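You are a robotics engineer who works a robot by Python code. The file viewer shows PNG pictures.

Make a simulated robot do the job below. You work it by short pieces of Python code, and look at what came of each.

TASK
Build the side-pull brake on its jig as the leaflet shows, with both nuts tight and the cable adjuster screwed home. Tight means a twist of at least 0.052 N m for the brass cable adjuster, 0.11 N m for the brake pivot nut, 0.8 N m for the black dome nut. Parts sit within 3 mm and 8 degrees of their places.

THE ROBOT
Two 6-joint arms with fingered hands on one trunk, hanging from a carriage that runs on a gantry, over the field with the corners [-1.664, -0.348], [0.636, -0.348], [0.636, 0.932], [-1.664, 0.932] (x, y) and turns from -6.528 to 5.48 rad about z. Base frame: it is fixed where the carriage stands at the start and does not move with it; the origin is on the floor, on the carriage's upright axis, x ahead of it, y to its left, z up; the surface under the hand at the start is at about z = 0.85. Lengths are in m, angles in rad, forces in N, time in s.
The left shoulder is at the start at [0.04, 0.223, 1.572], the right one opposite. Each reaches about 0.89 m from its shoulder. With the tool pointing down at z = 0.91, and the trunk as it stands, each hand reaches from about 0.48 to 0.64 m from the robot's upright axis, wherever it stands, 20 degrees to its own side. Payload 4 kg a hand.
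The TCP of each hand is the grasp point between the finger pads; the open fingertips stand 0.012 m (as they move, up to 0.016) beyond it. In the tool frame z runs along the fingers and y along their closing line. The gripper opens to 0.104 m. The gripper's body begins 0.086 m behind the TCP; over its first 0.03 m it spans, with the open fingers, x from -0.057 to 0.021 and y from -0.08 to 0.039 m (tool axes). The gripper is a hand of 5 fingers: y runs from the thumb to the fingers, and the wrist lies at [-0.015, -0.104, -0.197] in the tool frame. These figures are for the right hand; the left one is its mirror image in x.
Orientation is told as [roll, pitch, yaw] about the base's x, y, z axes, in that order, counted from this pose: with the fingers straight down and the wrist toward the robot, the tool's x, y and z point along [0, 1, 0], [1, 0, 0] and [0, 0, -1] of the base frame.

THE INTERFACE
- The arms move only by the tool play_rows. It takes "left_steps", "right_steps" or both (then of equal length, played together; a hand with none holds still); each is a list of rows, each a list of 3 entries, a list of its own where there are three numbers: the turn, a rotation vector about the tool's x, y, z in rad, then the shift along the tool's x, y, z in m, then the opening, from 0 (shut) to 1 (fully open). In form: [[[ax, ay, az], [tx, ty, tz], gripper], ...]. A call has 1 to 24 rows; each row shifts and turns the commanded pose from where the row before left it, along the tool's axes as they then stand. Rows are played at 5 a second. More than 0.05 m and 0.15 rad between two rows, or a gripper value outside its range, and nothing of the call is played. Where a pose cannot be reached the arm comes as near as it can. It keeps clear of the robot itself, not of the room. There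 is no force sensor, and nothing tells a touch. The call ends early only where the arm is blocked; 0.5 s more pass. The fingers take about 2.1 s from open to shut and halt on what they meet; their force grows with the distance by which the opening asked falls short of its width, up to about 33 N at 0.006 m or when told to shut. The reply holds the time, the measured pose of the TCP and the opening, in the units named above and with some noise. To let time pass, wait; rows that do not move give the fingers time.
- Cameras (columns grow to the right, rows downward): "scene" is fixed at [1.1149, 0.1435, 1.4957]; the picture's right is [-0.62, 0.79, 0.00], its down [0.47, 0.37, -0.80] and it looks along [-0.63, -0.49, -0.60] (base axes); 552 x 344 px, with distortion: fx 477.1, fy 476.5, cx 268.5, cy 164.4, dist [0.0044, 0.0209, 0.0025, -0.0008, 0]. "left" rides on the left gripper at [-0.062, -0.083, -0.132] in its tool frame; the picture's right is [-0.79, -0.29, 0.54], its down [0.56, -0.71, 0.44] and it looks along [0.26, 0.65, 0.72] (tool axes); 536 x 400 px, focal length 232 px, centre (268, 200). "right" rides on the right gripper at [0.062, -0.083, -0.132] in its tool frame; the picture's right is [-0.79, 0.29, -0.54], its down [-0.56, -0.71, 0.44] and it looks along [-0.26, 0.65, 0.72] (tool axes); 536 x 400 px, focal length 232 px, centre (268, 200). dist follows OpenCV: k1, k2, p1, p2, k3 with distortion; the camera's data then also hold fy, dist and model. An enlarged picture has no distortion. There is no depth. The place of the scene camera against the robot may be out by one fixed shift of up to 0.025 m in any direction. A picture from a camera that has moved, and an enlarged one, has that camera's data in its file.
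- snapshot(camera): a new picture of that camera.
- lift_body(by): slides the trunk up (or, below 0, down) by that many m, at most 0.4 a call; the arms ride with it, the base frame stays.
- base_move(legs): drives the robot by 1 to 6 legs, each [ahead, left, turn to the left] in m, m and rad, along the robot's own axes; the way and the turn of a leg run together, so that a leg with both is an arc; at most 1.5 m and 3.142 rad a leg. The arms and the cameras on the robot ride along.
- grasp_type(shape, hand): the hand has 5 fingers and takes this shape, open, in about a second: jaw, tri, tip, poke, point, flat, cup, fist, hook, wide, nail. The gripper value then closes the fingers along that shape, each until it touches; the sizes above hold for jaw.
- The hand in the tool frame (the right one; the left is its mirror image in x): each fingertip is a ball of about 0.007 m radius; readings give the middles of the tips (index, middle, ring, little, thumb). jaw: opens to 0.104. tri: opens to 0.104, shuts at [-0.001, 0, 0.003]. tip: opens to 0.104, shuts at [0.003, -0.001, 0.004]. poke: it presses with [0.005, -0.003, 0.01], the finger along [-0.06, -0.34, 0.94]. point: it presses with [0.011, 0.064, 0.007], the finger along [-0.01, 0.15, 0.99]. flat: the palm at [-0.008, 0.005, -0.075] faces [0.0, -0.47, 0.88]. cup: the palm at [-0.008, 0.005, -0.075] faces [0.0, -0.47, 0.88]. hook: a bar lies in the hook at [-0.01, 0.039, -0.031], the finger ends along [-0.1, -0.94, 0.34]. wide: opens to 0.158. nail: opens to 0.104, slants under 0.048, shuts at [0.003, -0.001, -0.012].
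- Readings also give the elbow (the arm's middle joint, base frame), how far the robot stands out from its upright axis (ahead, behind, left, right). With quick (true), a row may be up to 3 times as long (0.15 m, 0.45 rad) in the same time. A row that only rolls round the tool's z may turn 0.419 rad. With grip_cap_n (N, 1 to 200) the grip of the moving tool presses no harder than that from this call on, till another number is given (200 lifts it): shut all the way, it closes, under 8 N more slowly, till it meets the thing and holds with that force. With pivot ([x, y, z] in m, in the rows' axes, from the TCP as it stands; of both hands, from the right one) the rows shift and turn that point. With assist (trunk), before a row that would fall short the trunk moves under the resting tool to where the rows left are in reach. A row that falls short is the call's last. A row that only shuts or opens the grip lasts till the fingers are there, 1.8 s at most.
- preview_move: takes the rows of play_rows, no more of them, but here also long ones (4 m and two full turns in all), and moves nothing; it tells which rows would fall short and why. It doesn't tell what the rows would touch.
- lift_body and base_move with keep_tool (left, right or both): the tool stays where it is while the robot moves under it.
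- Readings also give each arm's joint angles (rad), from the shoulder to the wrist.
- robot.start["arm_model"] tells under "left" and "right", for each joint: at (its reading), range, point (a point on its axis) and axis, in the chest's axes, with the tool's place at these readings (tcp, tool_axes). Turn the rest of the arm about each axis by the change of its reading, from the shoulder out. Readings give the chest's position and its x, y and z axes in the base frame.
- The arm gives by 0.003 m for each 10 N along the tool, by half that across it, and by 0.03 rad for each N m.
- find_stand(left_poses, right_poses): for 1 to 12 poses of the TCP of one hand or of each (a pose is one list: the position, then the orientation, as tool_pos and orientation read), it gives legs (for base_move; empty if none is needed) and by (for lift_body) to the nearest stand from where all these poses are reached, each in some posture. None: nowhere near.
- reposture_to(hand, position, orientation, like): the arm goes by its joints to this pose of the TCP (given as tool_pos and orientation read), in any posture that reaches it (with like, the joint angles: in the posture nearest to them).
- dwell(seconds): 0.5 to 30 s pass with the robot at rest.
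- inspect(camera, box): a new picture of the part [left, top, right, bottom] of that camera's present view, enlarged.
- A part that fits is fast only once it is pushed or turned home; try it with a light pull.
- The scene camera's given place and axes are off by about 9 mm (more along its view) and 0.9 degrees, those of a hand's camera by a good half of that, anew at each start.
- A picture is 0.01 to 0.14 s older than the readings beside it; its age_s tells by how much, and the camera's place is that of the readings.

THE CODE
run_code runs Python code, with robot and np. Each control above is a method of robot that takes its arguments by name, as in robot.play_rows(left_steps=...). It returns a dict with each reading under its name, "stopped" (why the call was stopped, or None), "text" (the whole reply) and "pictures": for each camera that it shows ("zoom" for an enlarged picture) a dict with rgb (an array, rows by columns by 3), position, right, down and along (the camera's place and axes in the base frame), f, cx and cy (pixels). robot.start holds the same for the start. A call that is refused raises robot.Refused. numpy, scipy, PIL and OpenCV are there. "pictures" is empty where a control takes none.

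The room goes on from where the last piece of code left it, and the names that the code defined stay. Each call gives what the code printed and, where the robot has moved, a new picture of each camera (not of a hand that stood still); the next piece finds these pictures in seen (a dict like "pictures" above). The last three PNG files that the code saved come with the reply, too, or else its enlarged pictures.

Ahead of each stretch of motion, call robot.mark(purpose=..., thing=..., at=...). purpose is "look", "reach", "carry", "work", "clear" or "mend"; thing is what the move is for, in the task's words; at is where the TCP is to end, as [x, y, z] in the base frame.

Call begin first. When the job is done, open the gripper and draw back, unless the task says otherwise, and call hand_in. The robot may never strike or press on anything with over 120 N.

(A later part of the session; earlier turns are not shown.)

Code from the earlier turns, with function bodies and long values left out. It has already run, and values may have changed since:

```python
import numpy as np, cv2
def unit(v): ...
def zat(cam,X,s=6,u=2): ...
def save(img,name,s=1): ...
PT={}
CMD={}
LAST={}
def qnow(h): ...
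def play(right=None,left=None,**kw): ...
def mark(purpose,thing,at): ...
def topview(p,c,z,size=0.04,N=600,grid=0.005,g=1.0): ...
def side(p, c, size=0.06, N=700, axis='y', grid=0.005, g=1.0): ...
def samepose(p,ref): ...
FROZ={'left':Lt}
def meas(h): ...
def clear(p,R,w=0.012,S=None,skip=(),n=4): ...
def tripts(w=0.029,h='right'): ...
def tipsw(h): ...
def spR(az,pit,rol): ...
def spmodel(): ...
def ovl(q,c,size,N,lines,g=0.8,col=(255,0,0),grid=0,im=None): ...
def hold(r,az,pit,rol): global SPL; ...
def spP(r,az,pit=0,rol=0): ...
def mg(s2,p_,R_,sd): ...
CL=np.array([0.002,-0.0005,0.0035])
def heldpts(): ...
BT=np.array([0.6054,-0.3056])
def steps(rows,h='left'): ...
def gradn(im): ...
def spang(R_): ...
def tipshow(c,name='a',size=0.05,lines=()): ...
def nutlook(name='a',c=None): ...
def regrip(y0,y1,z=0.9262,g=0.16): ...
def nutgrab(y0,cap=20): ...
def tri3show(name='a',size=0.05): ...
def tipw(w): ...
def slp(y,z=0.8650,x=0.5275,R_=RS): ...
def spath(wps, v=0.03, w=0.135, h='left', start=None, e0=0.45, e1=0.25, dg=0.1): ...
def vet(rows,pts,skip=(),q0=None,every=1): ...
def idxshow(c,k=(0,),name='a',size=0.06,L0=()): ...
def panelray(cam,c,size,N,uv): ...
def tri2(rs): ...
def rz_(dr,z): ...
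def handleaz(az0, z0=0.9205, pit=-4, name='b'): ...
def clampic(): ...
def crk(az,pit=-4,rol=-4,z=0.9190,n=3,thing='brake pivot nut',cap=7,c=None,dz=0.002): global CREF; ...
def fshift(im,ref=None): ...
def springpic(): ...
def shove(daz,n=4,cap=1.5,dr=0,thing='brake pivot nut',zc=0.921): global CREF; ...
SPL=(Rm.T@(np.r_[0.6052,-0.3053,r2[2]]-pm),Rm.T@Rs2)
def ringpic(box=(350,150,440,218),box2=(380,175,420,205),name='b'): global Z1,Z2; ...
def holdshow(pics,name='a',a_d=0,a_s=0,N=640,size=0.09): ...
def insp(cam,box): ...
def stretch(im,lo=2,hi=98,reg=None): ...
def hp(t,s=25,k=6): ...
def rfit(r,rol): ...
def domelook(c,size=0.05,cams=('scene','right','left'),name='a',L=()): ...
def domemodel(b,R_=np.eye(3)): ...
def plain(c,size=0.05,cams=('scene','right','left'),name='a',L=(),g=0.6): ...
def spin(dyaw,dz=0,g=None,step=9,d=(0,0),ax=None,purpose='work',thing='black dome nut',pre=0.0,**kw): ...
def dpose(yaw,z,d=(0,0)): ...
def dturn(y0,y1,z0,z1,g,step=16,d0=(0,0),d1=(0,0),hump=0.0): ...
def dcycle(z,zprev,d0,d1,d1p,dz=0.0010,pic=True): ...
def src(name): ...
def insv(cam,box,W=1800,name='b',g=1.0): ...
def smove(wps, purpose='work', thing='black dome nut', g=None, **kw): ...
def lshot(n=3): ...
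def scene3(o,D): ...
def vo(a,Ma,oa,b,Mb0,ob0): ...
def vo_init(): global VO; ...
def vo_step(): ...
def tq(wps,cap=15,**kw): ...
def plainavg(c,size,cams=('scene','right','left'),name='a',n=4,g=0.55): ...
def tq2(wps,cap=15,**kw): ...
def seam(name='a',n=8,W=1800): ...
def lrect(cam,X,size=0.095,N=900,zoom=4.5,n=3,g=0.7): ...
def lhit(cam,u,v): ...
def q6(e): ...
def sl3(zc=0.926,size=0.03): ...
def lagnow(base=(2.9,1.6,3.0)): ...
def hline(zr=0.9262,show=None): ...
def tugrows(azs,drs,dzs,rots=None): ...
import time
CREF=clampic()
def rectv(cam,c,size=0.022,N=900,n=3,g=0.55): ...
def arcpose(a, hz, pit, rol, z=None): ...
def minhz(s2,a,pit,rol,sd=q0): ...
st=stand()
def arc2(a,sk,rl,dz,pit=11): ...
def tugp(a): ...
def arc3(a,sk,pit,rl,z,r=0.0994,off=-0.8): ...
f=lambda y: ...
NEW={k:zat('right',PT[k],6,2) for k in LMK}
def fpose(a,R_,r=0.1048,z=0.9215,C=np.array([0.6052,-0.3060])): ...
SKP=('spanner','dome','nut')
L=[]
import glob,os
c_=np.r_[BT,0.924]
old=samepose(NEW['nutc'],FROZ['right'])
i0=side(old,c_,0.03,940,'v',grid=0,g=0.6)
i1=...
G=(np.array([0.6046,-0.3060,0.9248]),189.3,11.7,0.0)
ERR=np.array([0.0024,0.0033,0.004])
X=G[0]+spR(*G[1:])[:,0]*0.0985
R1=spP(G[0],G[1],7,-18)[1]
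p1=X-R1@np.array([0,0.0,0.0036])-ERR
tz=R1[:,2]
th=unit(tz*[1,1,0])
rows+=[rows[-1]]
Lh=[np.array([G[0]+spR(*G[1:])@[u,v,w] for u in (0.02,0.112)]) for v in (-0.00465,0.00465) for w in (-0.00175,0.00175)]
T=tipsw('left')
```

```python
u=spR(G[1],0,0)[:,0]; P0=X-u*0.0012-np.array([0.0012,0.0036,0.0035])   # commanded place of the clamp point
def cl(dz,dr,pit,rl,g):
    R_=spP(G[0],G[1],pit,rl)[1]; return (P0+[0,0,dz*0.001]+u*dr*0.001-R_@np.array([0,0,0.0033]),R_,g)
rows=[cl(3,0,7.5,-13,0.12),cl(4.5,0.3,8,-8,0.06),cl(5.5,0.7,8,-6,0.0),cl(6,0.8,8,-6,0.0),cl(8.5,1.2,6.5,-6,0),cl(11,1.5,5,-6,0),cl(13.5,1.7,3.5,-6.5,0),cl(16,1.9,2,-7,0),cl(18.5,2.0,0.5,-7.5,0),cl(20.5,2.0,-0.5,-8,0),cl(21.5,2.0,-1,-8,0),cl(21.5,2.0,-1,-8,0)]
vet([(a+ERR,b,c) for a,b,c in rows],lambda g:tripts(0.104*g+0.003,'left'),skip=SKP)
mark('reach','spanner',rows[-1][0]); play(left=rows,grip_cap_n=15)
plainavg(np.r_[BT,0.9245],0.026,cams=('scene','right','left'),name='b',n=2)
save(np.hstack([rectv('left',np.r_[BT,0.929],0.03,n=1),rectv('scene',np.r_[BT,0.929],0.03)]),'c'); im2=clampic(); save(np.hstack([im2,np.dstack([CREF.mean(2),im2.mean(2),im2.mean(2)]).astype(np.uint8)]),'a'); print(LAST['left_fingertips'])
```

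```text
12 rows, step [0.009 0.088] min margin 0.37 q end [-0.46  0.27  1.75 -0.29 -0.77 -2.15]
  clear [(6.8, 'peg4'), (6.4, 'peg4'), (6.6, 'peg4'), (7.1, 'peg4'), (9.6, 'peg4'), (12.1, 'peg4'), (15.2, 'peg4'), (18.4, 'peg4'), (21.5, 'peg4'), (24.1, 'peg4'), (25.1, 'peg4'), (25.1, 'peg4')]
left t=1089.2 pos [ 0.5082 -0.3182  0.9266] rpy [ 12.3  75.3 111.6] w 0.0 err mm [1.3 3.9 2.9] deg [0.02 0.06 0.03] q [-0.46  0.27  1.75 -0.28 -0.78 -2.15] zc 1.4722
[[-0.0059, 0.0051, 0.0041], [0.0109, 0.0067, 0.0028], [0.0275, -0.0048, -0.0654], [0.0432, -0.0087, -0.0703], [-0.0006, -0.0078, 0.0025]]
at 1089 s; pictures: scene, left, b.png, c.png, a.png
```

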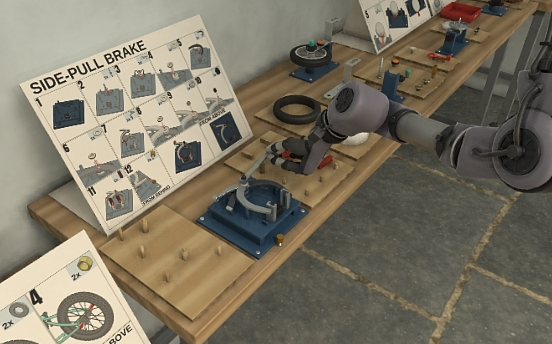

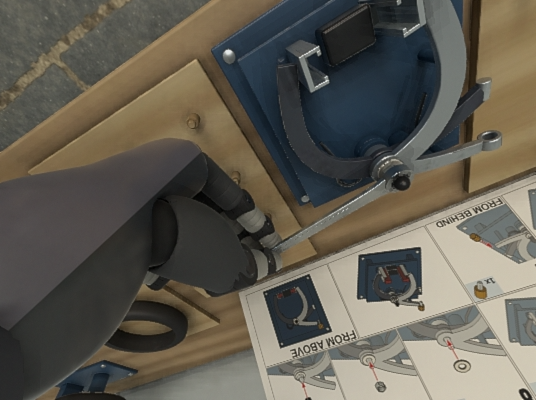

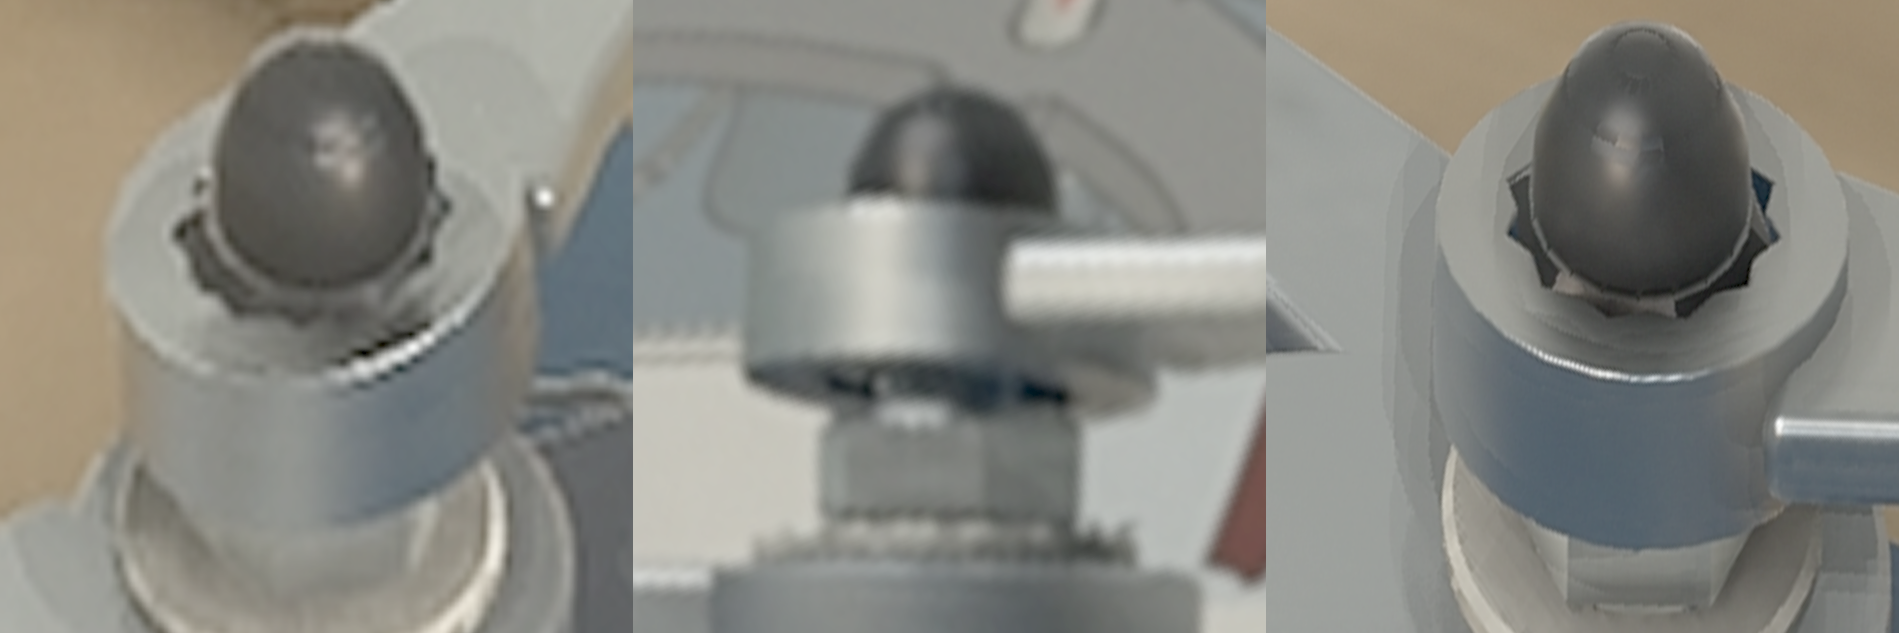

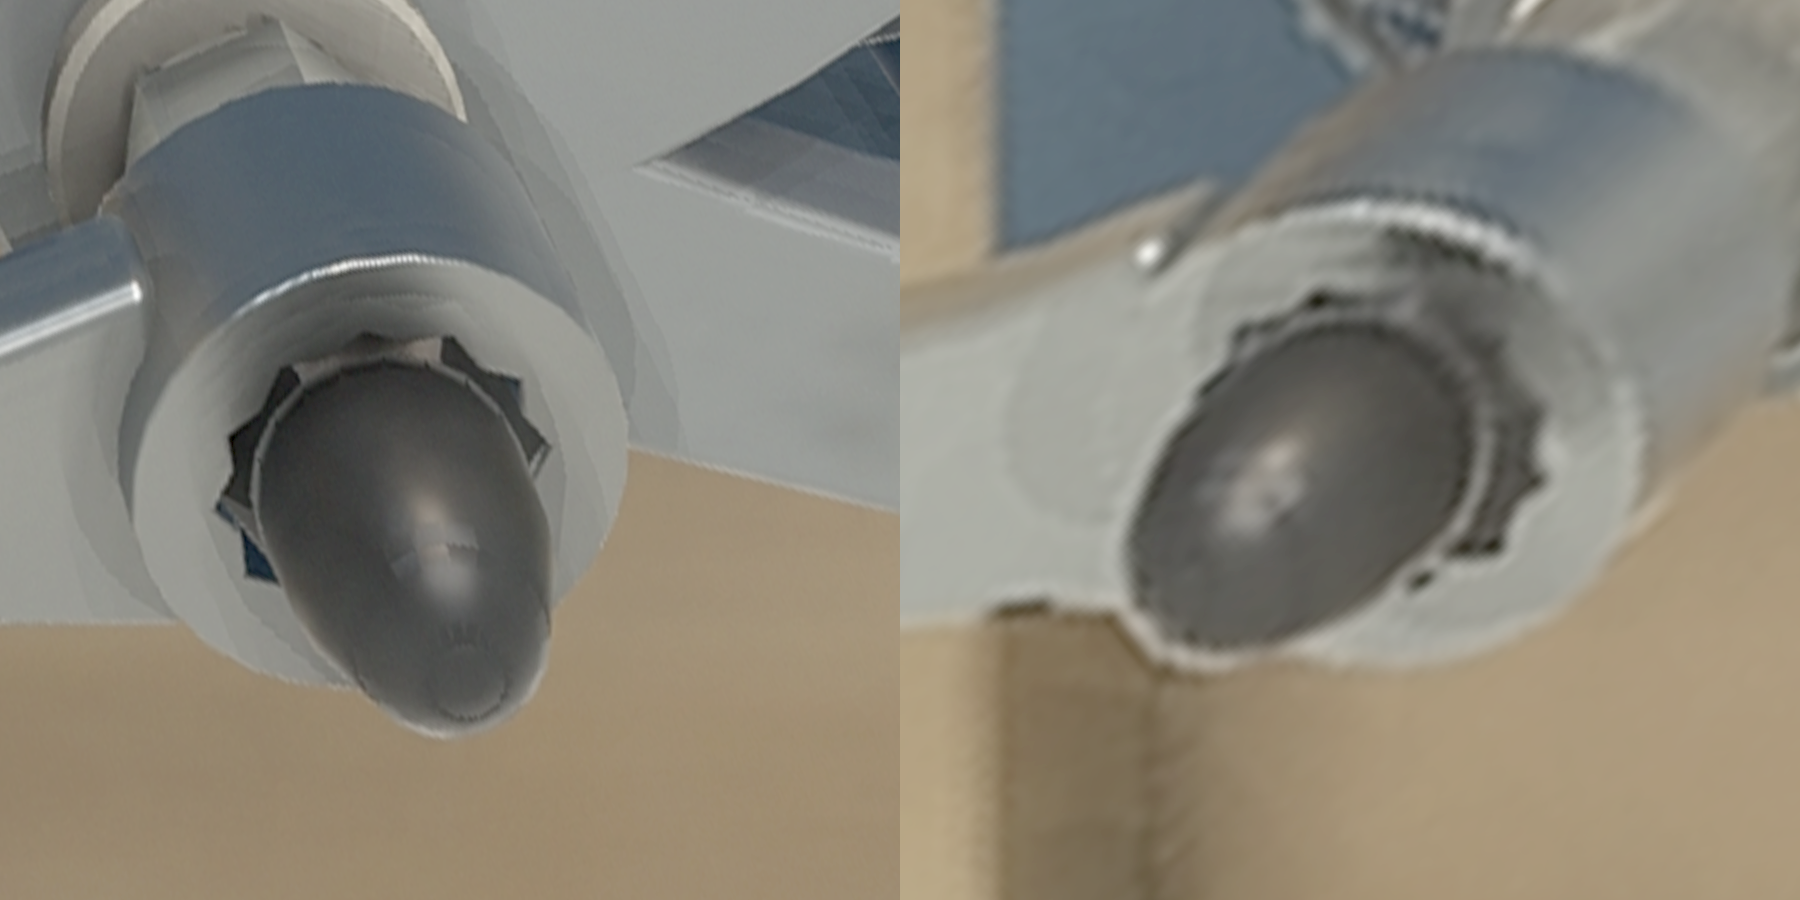

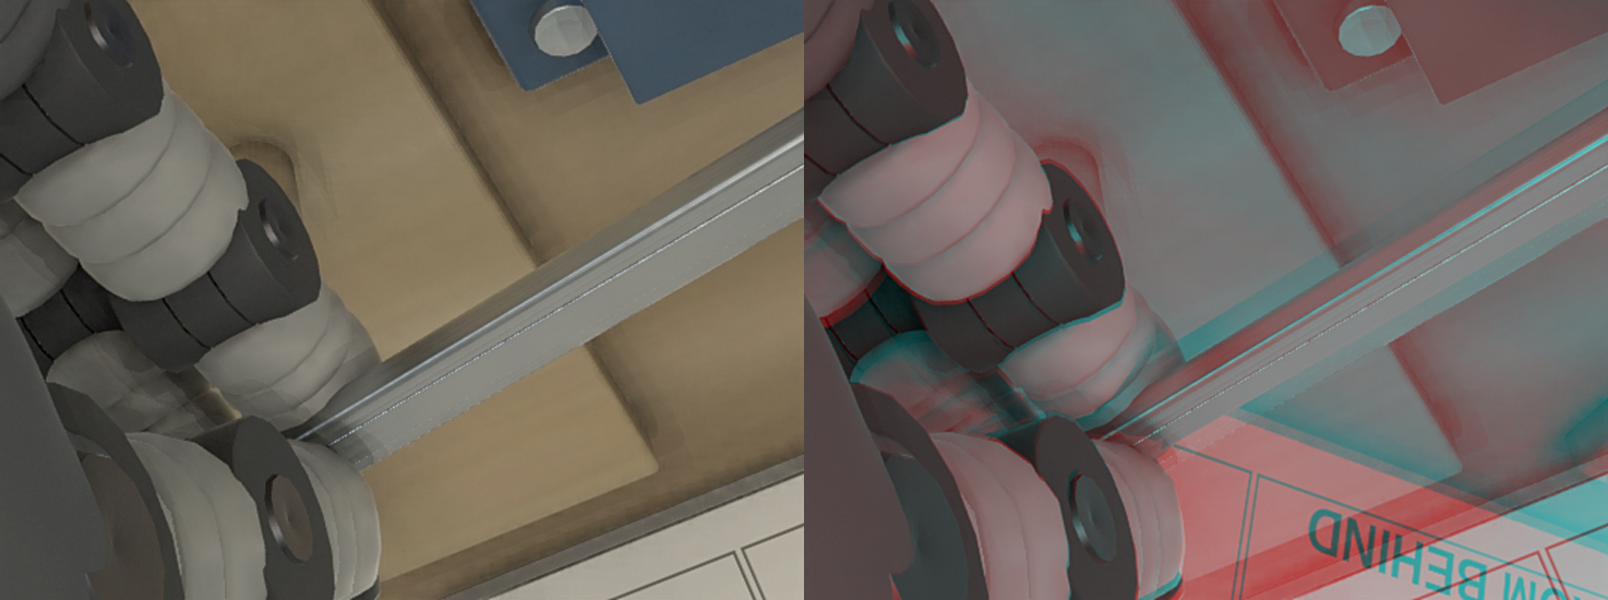

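```python
hold([0.6050,-0.3060,0.9252],190.3,-0.8,-6.5)
p,R=CMD['left']; cen=lambda a:np.array([np.interp(a,[150,190],[0.6026,0.6036]),np.interp(a,[150,190],[-0.3076,-0.3096])])
v=p[:2]-cen(190); rT=np.linalg.norm(v); aT=np.degrees(np.arctan2(v[1],v[0]))%360; z0=p[2]; print(rT,aT,z0,spang(R)); off4=aT-190.3
def arc4(a,sk,pit,rl,dz=0,dr=0):
    t=np.radians(a+off4); return (np.r_[cen(a)+(rT+dr*0.001)*np.array([np.cos(t),np.sin(t)]),z0+dz*0.001],spR(a+sk,pit,rl)@SPL[1].T,0.0)
rows=[arc4(191.5,-0.5,-0.8,-4),arc4(193,-1.5,-0.8,-3),arc4(193,-1.5,-0.8,-3),arc4(166,0,-0.3,-4,0.8,3),arc4(140.5,6,2,-11,2.0,1.5),arc4(154,2,1,-7,1),arc4(164,0.5,0,-4,0.5),arc4(171,0,0,-3),arc4(174,0,0,-2.5),arc4(174,0,0,-2.5)]
vet([(a+[0.002,0.002,0.0025],b,c) for a,b,c in rows],lambda g:tripts(0.003,'left'),skip=SKP); print(steps(rows)); assert steps(rows)[1]<0.45
mark('work','black dome nut',rows[-1][0]); play(left=rows,quick=True,grip_cap_n=22)
plainavg(np.r_[BT,0.9245],0.026,cams=('scene','left'),name='b',n=2)
save(np.hstack([rectv('left',np.r_[BT,0.929],0.03,n=1),rectv('scene',np.r_[BT,0.929],0.03)]),'c')
```

```text
0.09748270774675934 187.40117735432375 0.9236403321344745 [190.3  -0.7  -6.5]
10 rows, step [0.048 0.446] min margin 0.1 q end [-0.62  0.35  1.76 -0.24 -0.48 -2.31]
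  clear [(21.2, 'peg4'), (20.1, 'peg4'), (20.1, 'peg4'), (21.3, 'plate'), (2.5, 'darkarm'), (8.6, 'darkarm'), (16.9, 'darkarm'), (21.3, 'peg1'), (21.2, 'peg1'), (21.2, 'peg1')]
(np.float64(0.04751877254165118), np.float64(0.44564679916875655))
left t=1091.7 pos [ 0.5087 -0.2906  0.9278] rpy [13.  79.4 95.9] w 0.0 err mm [1.8 3.1 4.1] deg [-0.02  0.14 -0.24] q [-0.62  0.36  1.77 -0.23 -0.48 -2.31] zc 1.4722
at 1092 s; pictures: scene, left, b.png, c.png
```

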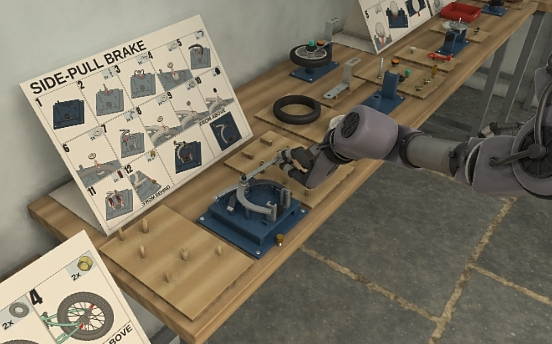

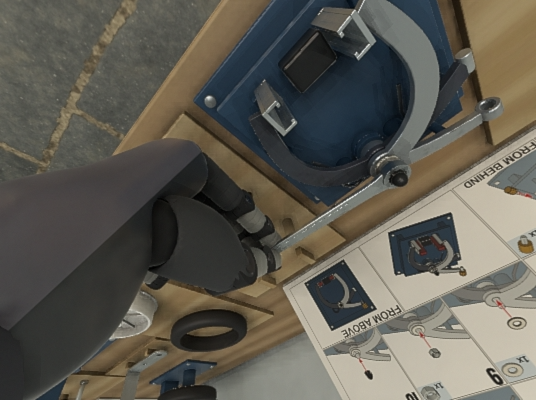

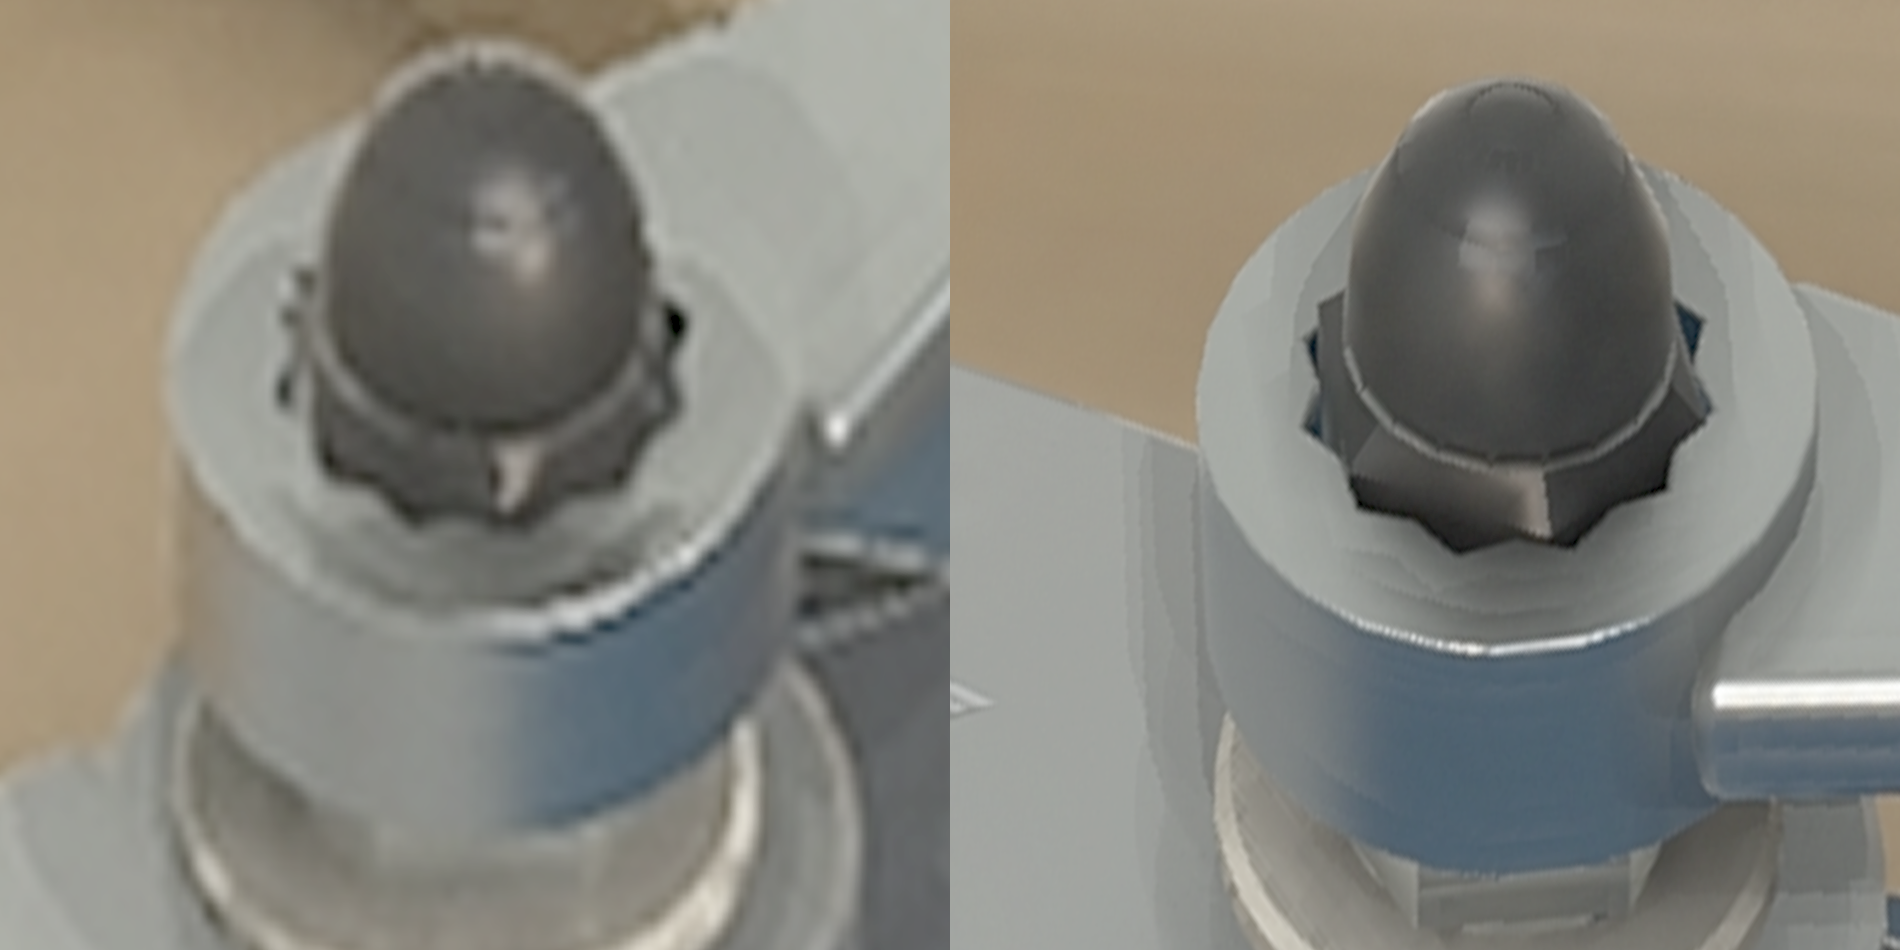

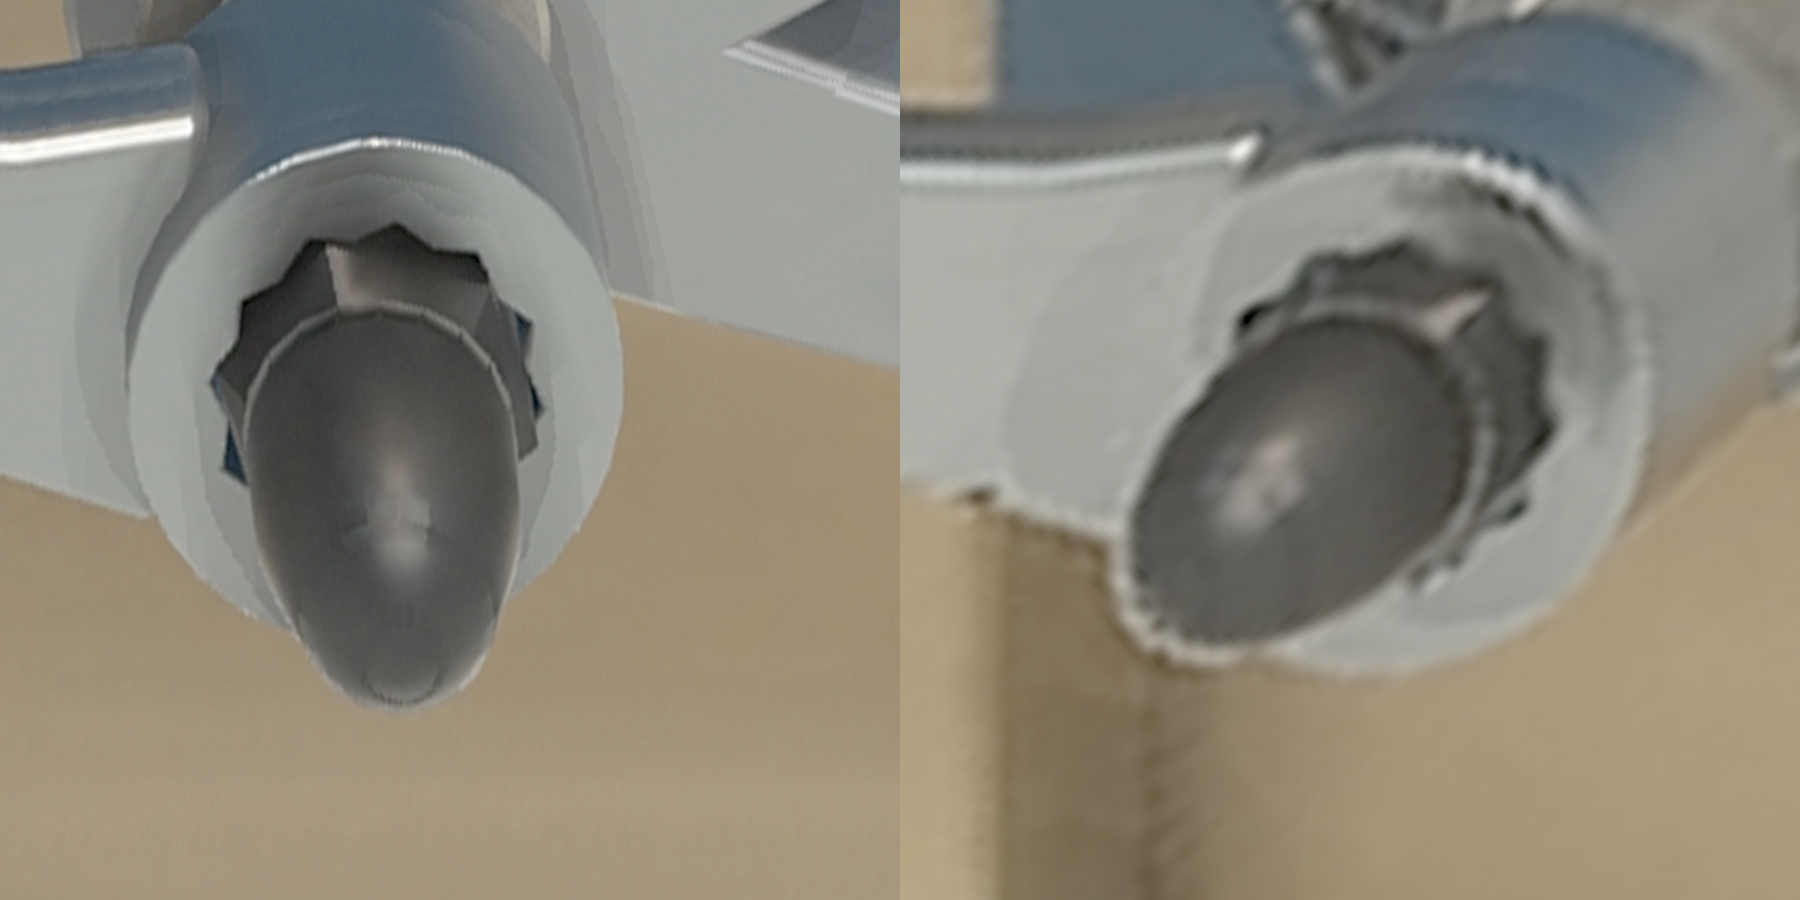

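```python
rows=[arc4(172,0,2.5,-2,-0.7),arc4(170.5,0,5,-1.5,-0.7),arc4(171.5,0,7,-1,-0.3),arc4(170,0,8.5,-1,0.5),arc4(171,0,9.5,-1,1.5),arc4(171,0,10,-1,2.5),arc4(171,0,10,-1,2.5)]
mark('clear','spanner',rows[-1][0]); play(left=rows,grip_cap_n=15)
plainavg(np.r_[BT,0.930],0.04,cams=('scene','left'),name='b',n=2)
```

```text
left t=1093.2 pos [ 0.5083 -0.2852  0.9287] rpy [-40.5  78.2  39.9] w 0.0 err mm [0.5 3.4 2.6] deg [ 0.05  0.14 -0.3 ] q [-0.62  0.31  1.73 -0.45 -0.49 -2.31] zc 1.4722
at 1093 s; pictures: scene, left, b.png
```

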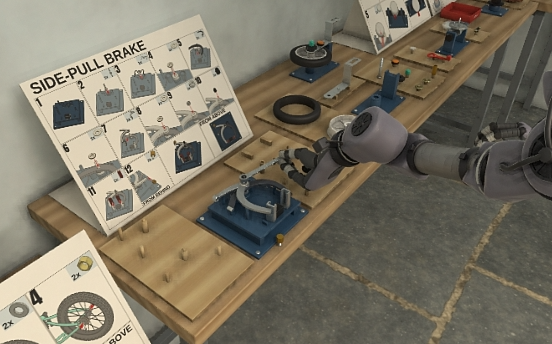

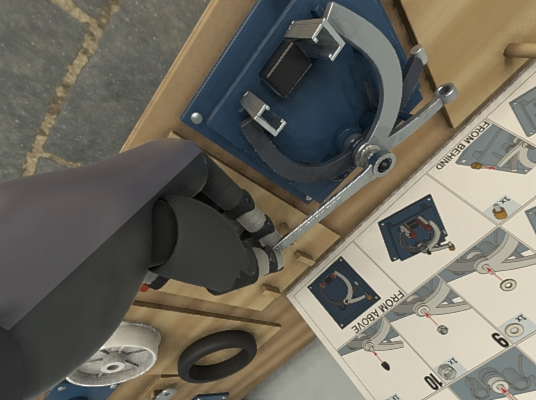

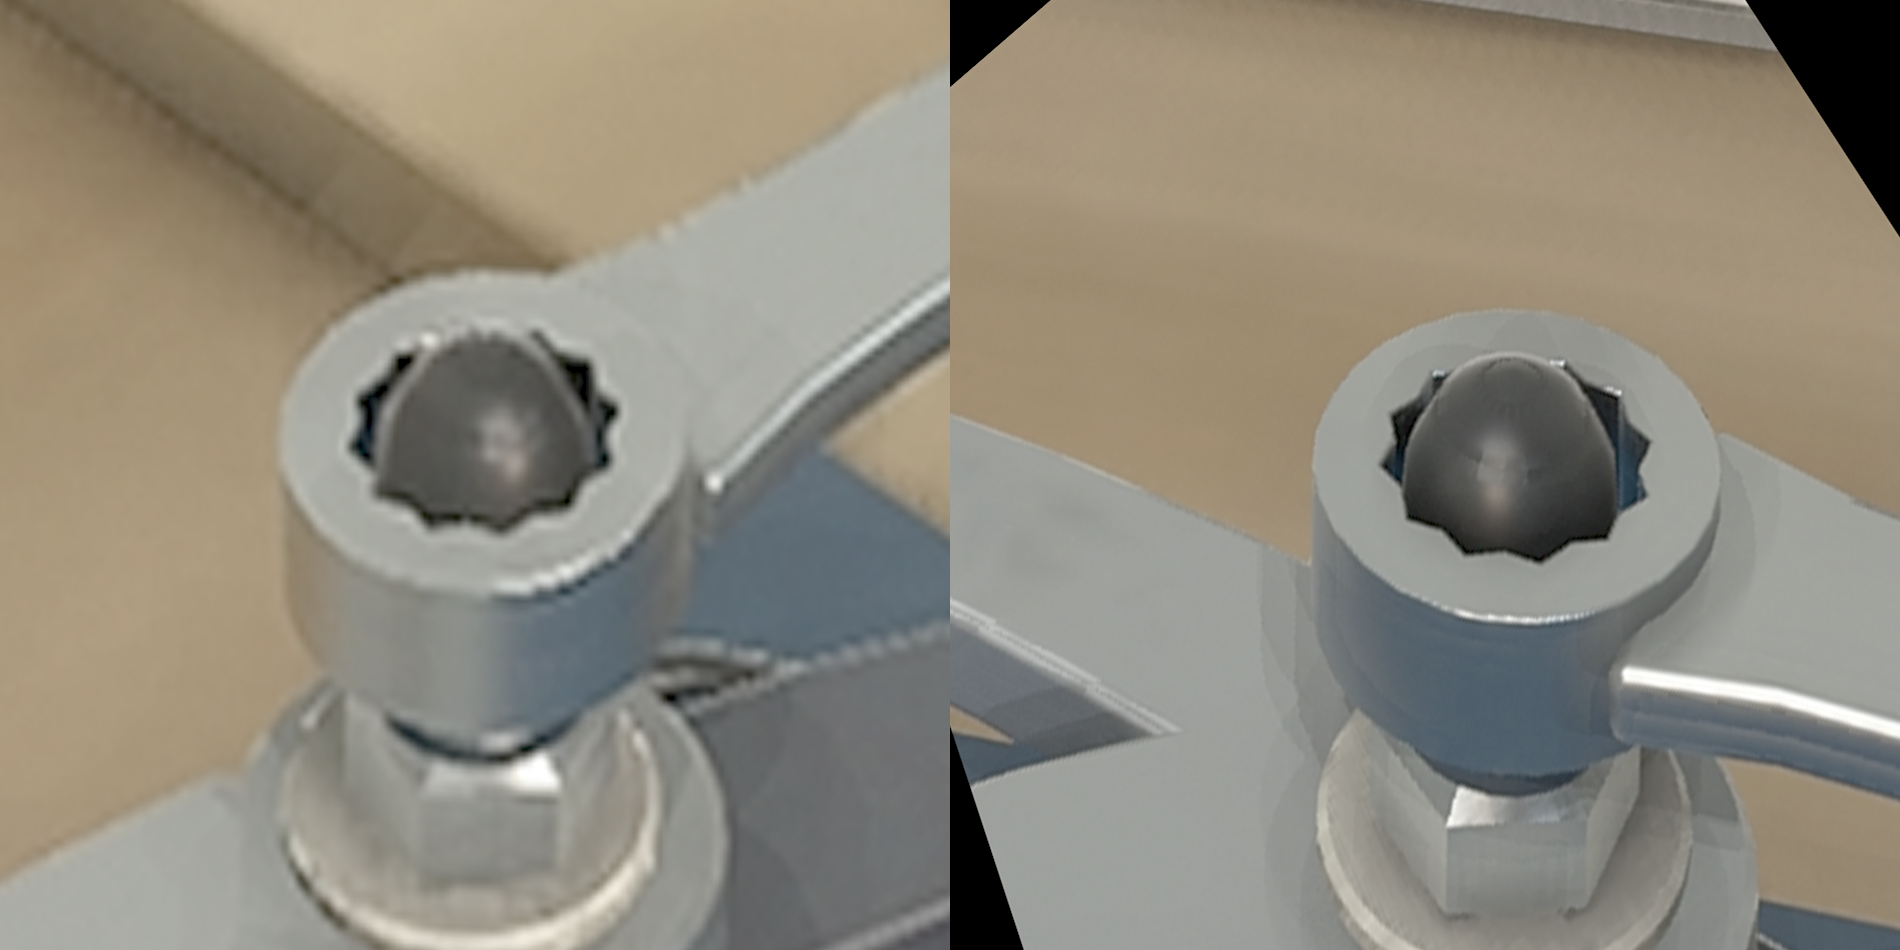

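```python
rows=[arc4(169.8,0,10.5,-1,3.5,0.4),arc4(171.2,0,11,-1,5,0.4),arc4(170,0,11,-1,7,0),arc4(170.6,0,11,-1,9.5,0),arc4(170.6,0,10.5,-1,12,0),arc4(170.6,0,10,-1,13,0)]
mark('clear','spanner',rows[-1][0]); play(left=rows,grip_cap_n=15)
plainavg(np.r_[BT,0.936],0.05,cams=('scene','right','left'),name='b',n=2)
```

```text
left t=1094.6 pos [ 0.5086 -0.2848  0.9399] rpy [-42.1  78.3  38.2] w 0.0 err mm [0.7 3.1 3.3] deg [-0.22 -0.02 -0.2 ] q [-0.65  0.33  1.77 -0.44 -0.51 -2.31] zc 1.4722
at 1095 s; pictures: scene, left, b.png
```

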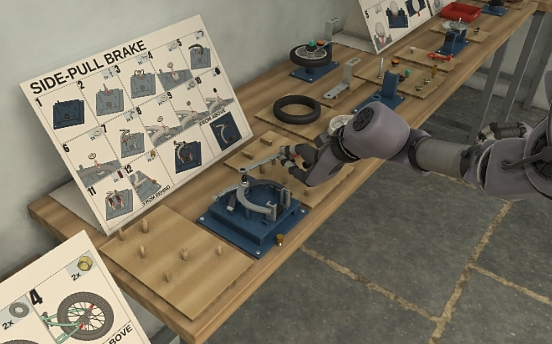

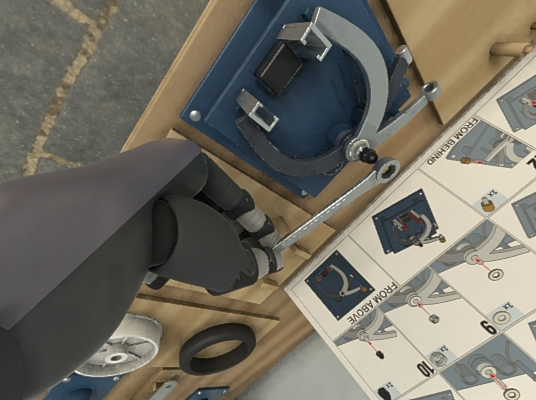

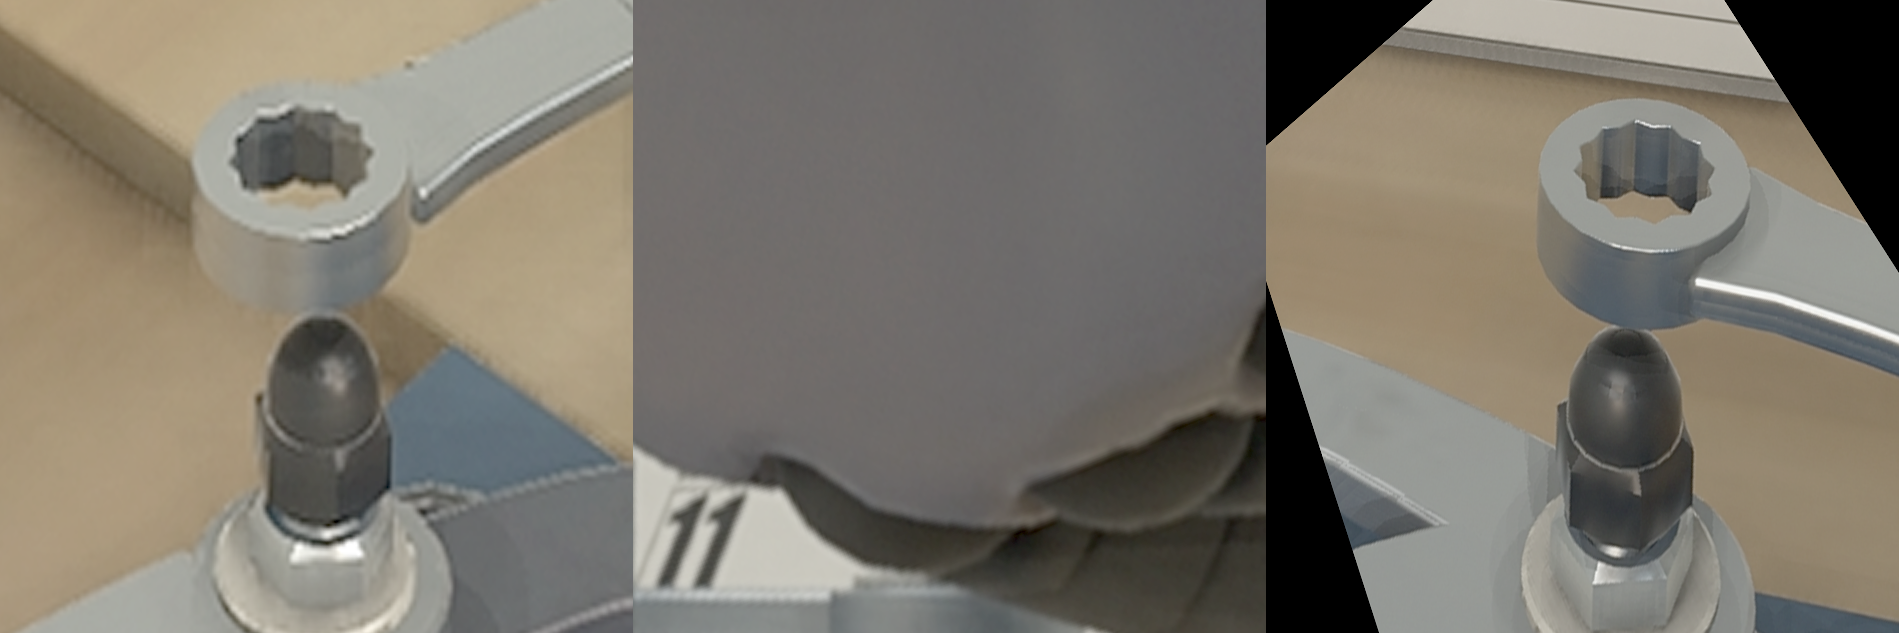

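```python
def spover(size=0.15,cams=('scene','left'),u=0.06,name='a',zm=3):
    pm,Rm=meas('left'); r=pm+Rm@SPL[0]; Rs=Rm@SPL[1]; L=[r+l@Rs.T for l in spmodel()]; c=r+Rs[:,0]*u
    print('pred',r.round(4),spang(Rm)); save(np.hstack([ovl(zat(cam,c,zm,2),c,size,1900//len(cams),L,g=0.7) for cam in cams]),name)
spover(0.13)
c=np.array([0.43,-0.39,0.8685]); save(np.hstack([topview(zat('scene',c,4,2),c*[1,1,0],0.8685,0.2,950,grid=0.01,g=0.7),topview(zat('scene',c,4,2),c*[1,1,0],0.8577,0.2,950,grid=0.01,g=0.7)]),'b')
```

```text
pred [ 0.6022 -0.3058  0.9574] [170.4  10.1  -0.8]
at 1095 s; pictures: a.png, b.png
```

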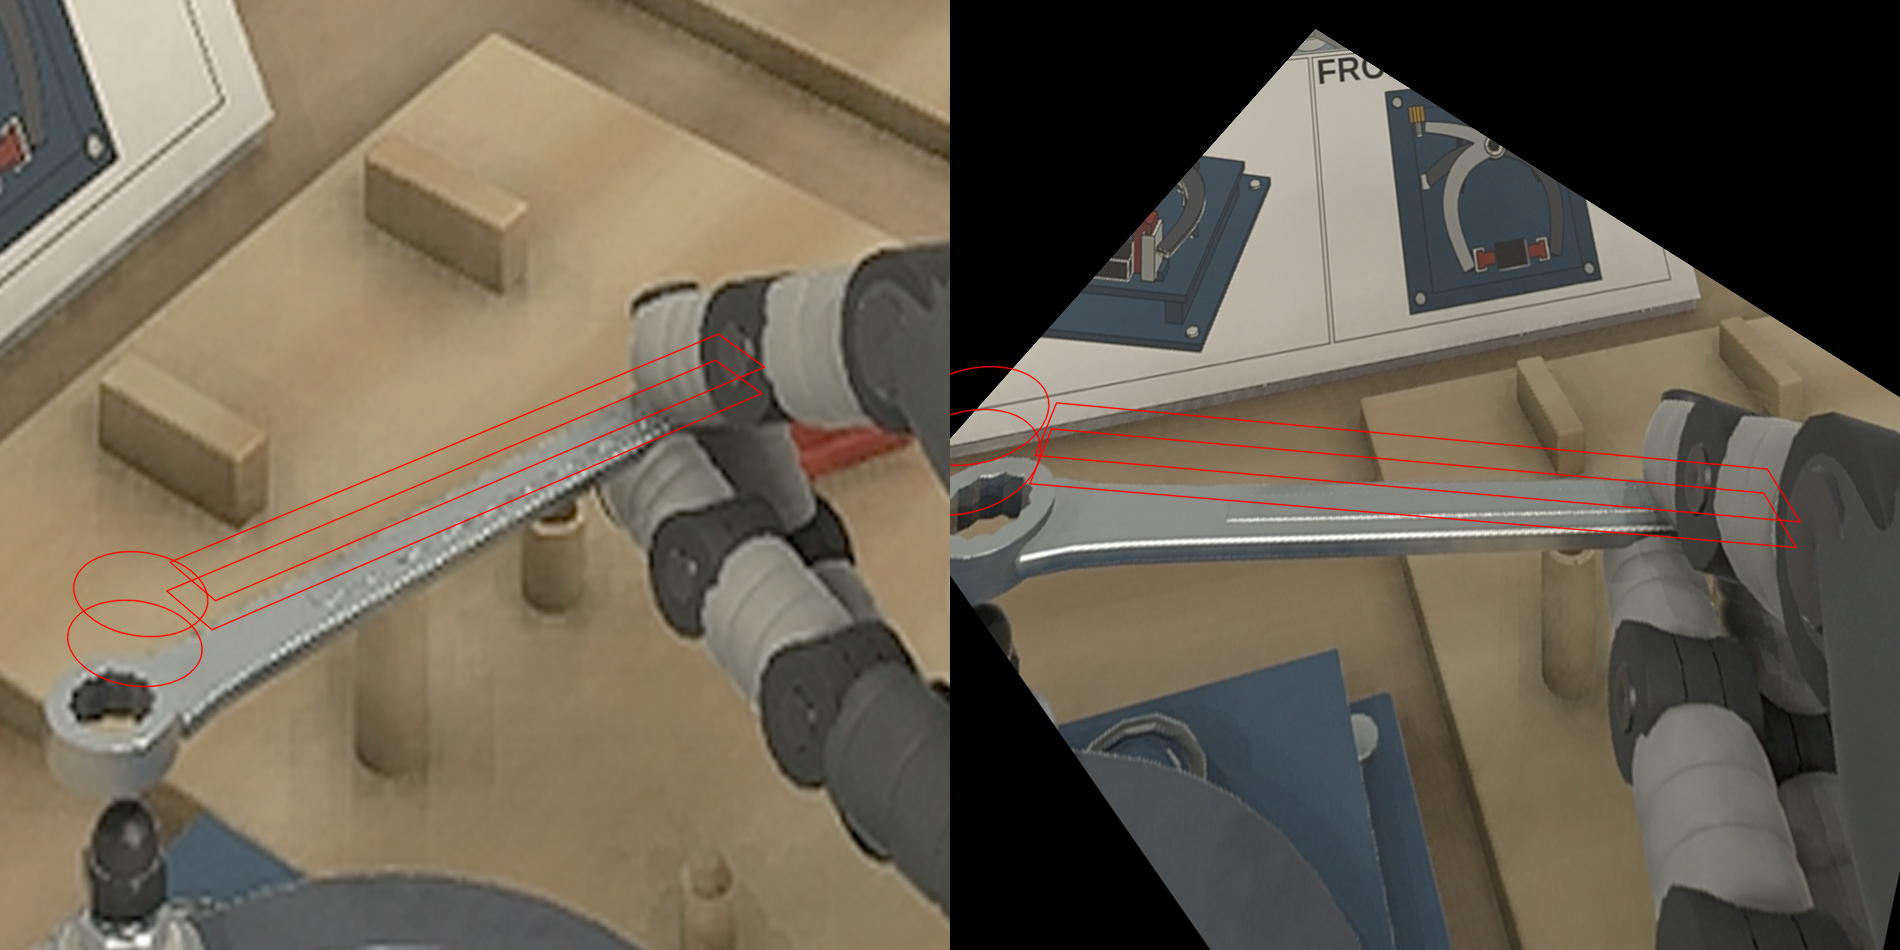

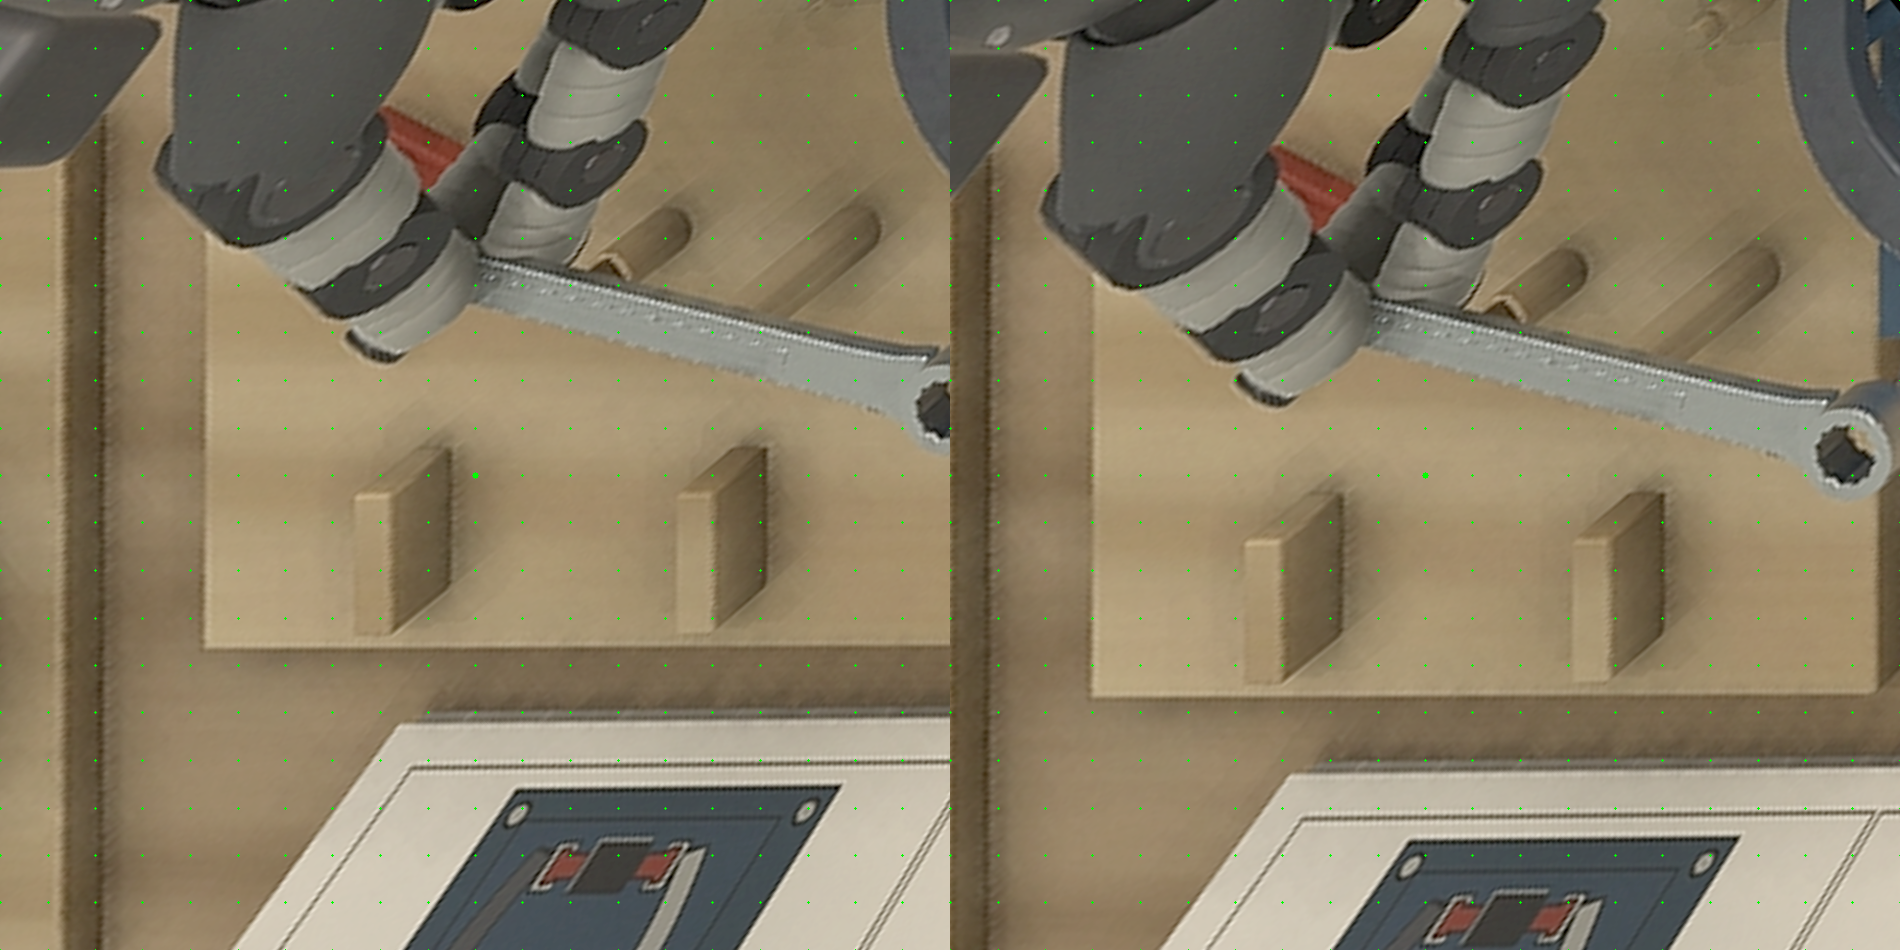

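```python
hold([0.6057,-0.3072,0.9446],170.0,2.8,-1.0)
E2=np.array([0.002,0.003,0.004]); RT=np.array([0.4858,-0.4105,0.8756])
W=[(*spP(np.array([0.585,-0.335,0.952])-E2,173,2.5,-12),0.0),(*spP(np.array([0.505,-0.400,0.925])-E2,179,2,-42),0.0),(*spP(RT+[0,0,0.010]-E2,180,1.6,-50),0.0)]
rows=spath(W,v=0.026,w=0.12); rows+=[rows[-1]]
vet([(a+E2,b,c) for a,b,c in rows],lambda g:heldpts(),skip=SKP)
pT,RT_=spP(RT,180,1.6,-50); print(clear(pT,RT_,S=tripts(0.003,'left'),skip=SKP,n=4))
```

```text
11 rows, step [0.026 0.119] min margin 0.19 q end [ 0.33  0.14  1.15  0.09 -1.59 -2.81]
  clear [(4.2, 'dometop'), (16.7, 'dometop'), (34.7, 'dometop'), (48.7, 'tube2'), (51.9, 'discpeg'), (44.3, 'discpeg'), (39.6, 'discpeg'), (24.3, 'blk2'), (14.7, 'blk1'), (8.3, 'blk1'), (8.3, 'blk1')]
[(4.1, 'boards', 13), (8.2, 'discpeg', 7), (9.1, 'blk2', 2), (11.4, 'table', 13)]
at 1095 s; pictures: none, as the robot has not moved
```

```python
mark('carry','spanner',rows[-1][0]); play(left=rows,grip_cap_n=15)
spover(0.15,cams=('scene','right','left'),u=0.06); plainavg(np.r_[BT,0.9235],0.02,cams=('scene','right'),name='b',n=6)
```

```text
left t=1097.1 pos [ 0.3843 -0.4075  0.8883] rpy [-5.3 32.1 82.7] w 0.0 err mm [0.2 2.6 5.4] deg [-0.12  0.13 -0.43] q [ 0.33  0.14  1.16  0.09 -1.6  -2.82] zc 1.4722
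pred [ 0.484  -0.4116  0.8868] [179.6   1.5 -49.9]
at 1097 s; pictures: scene, left, a.png, b.png
```

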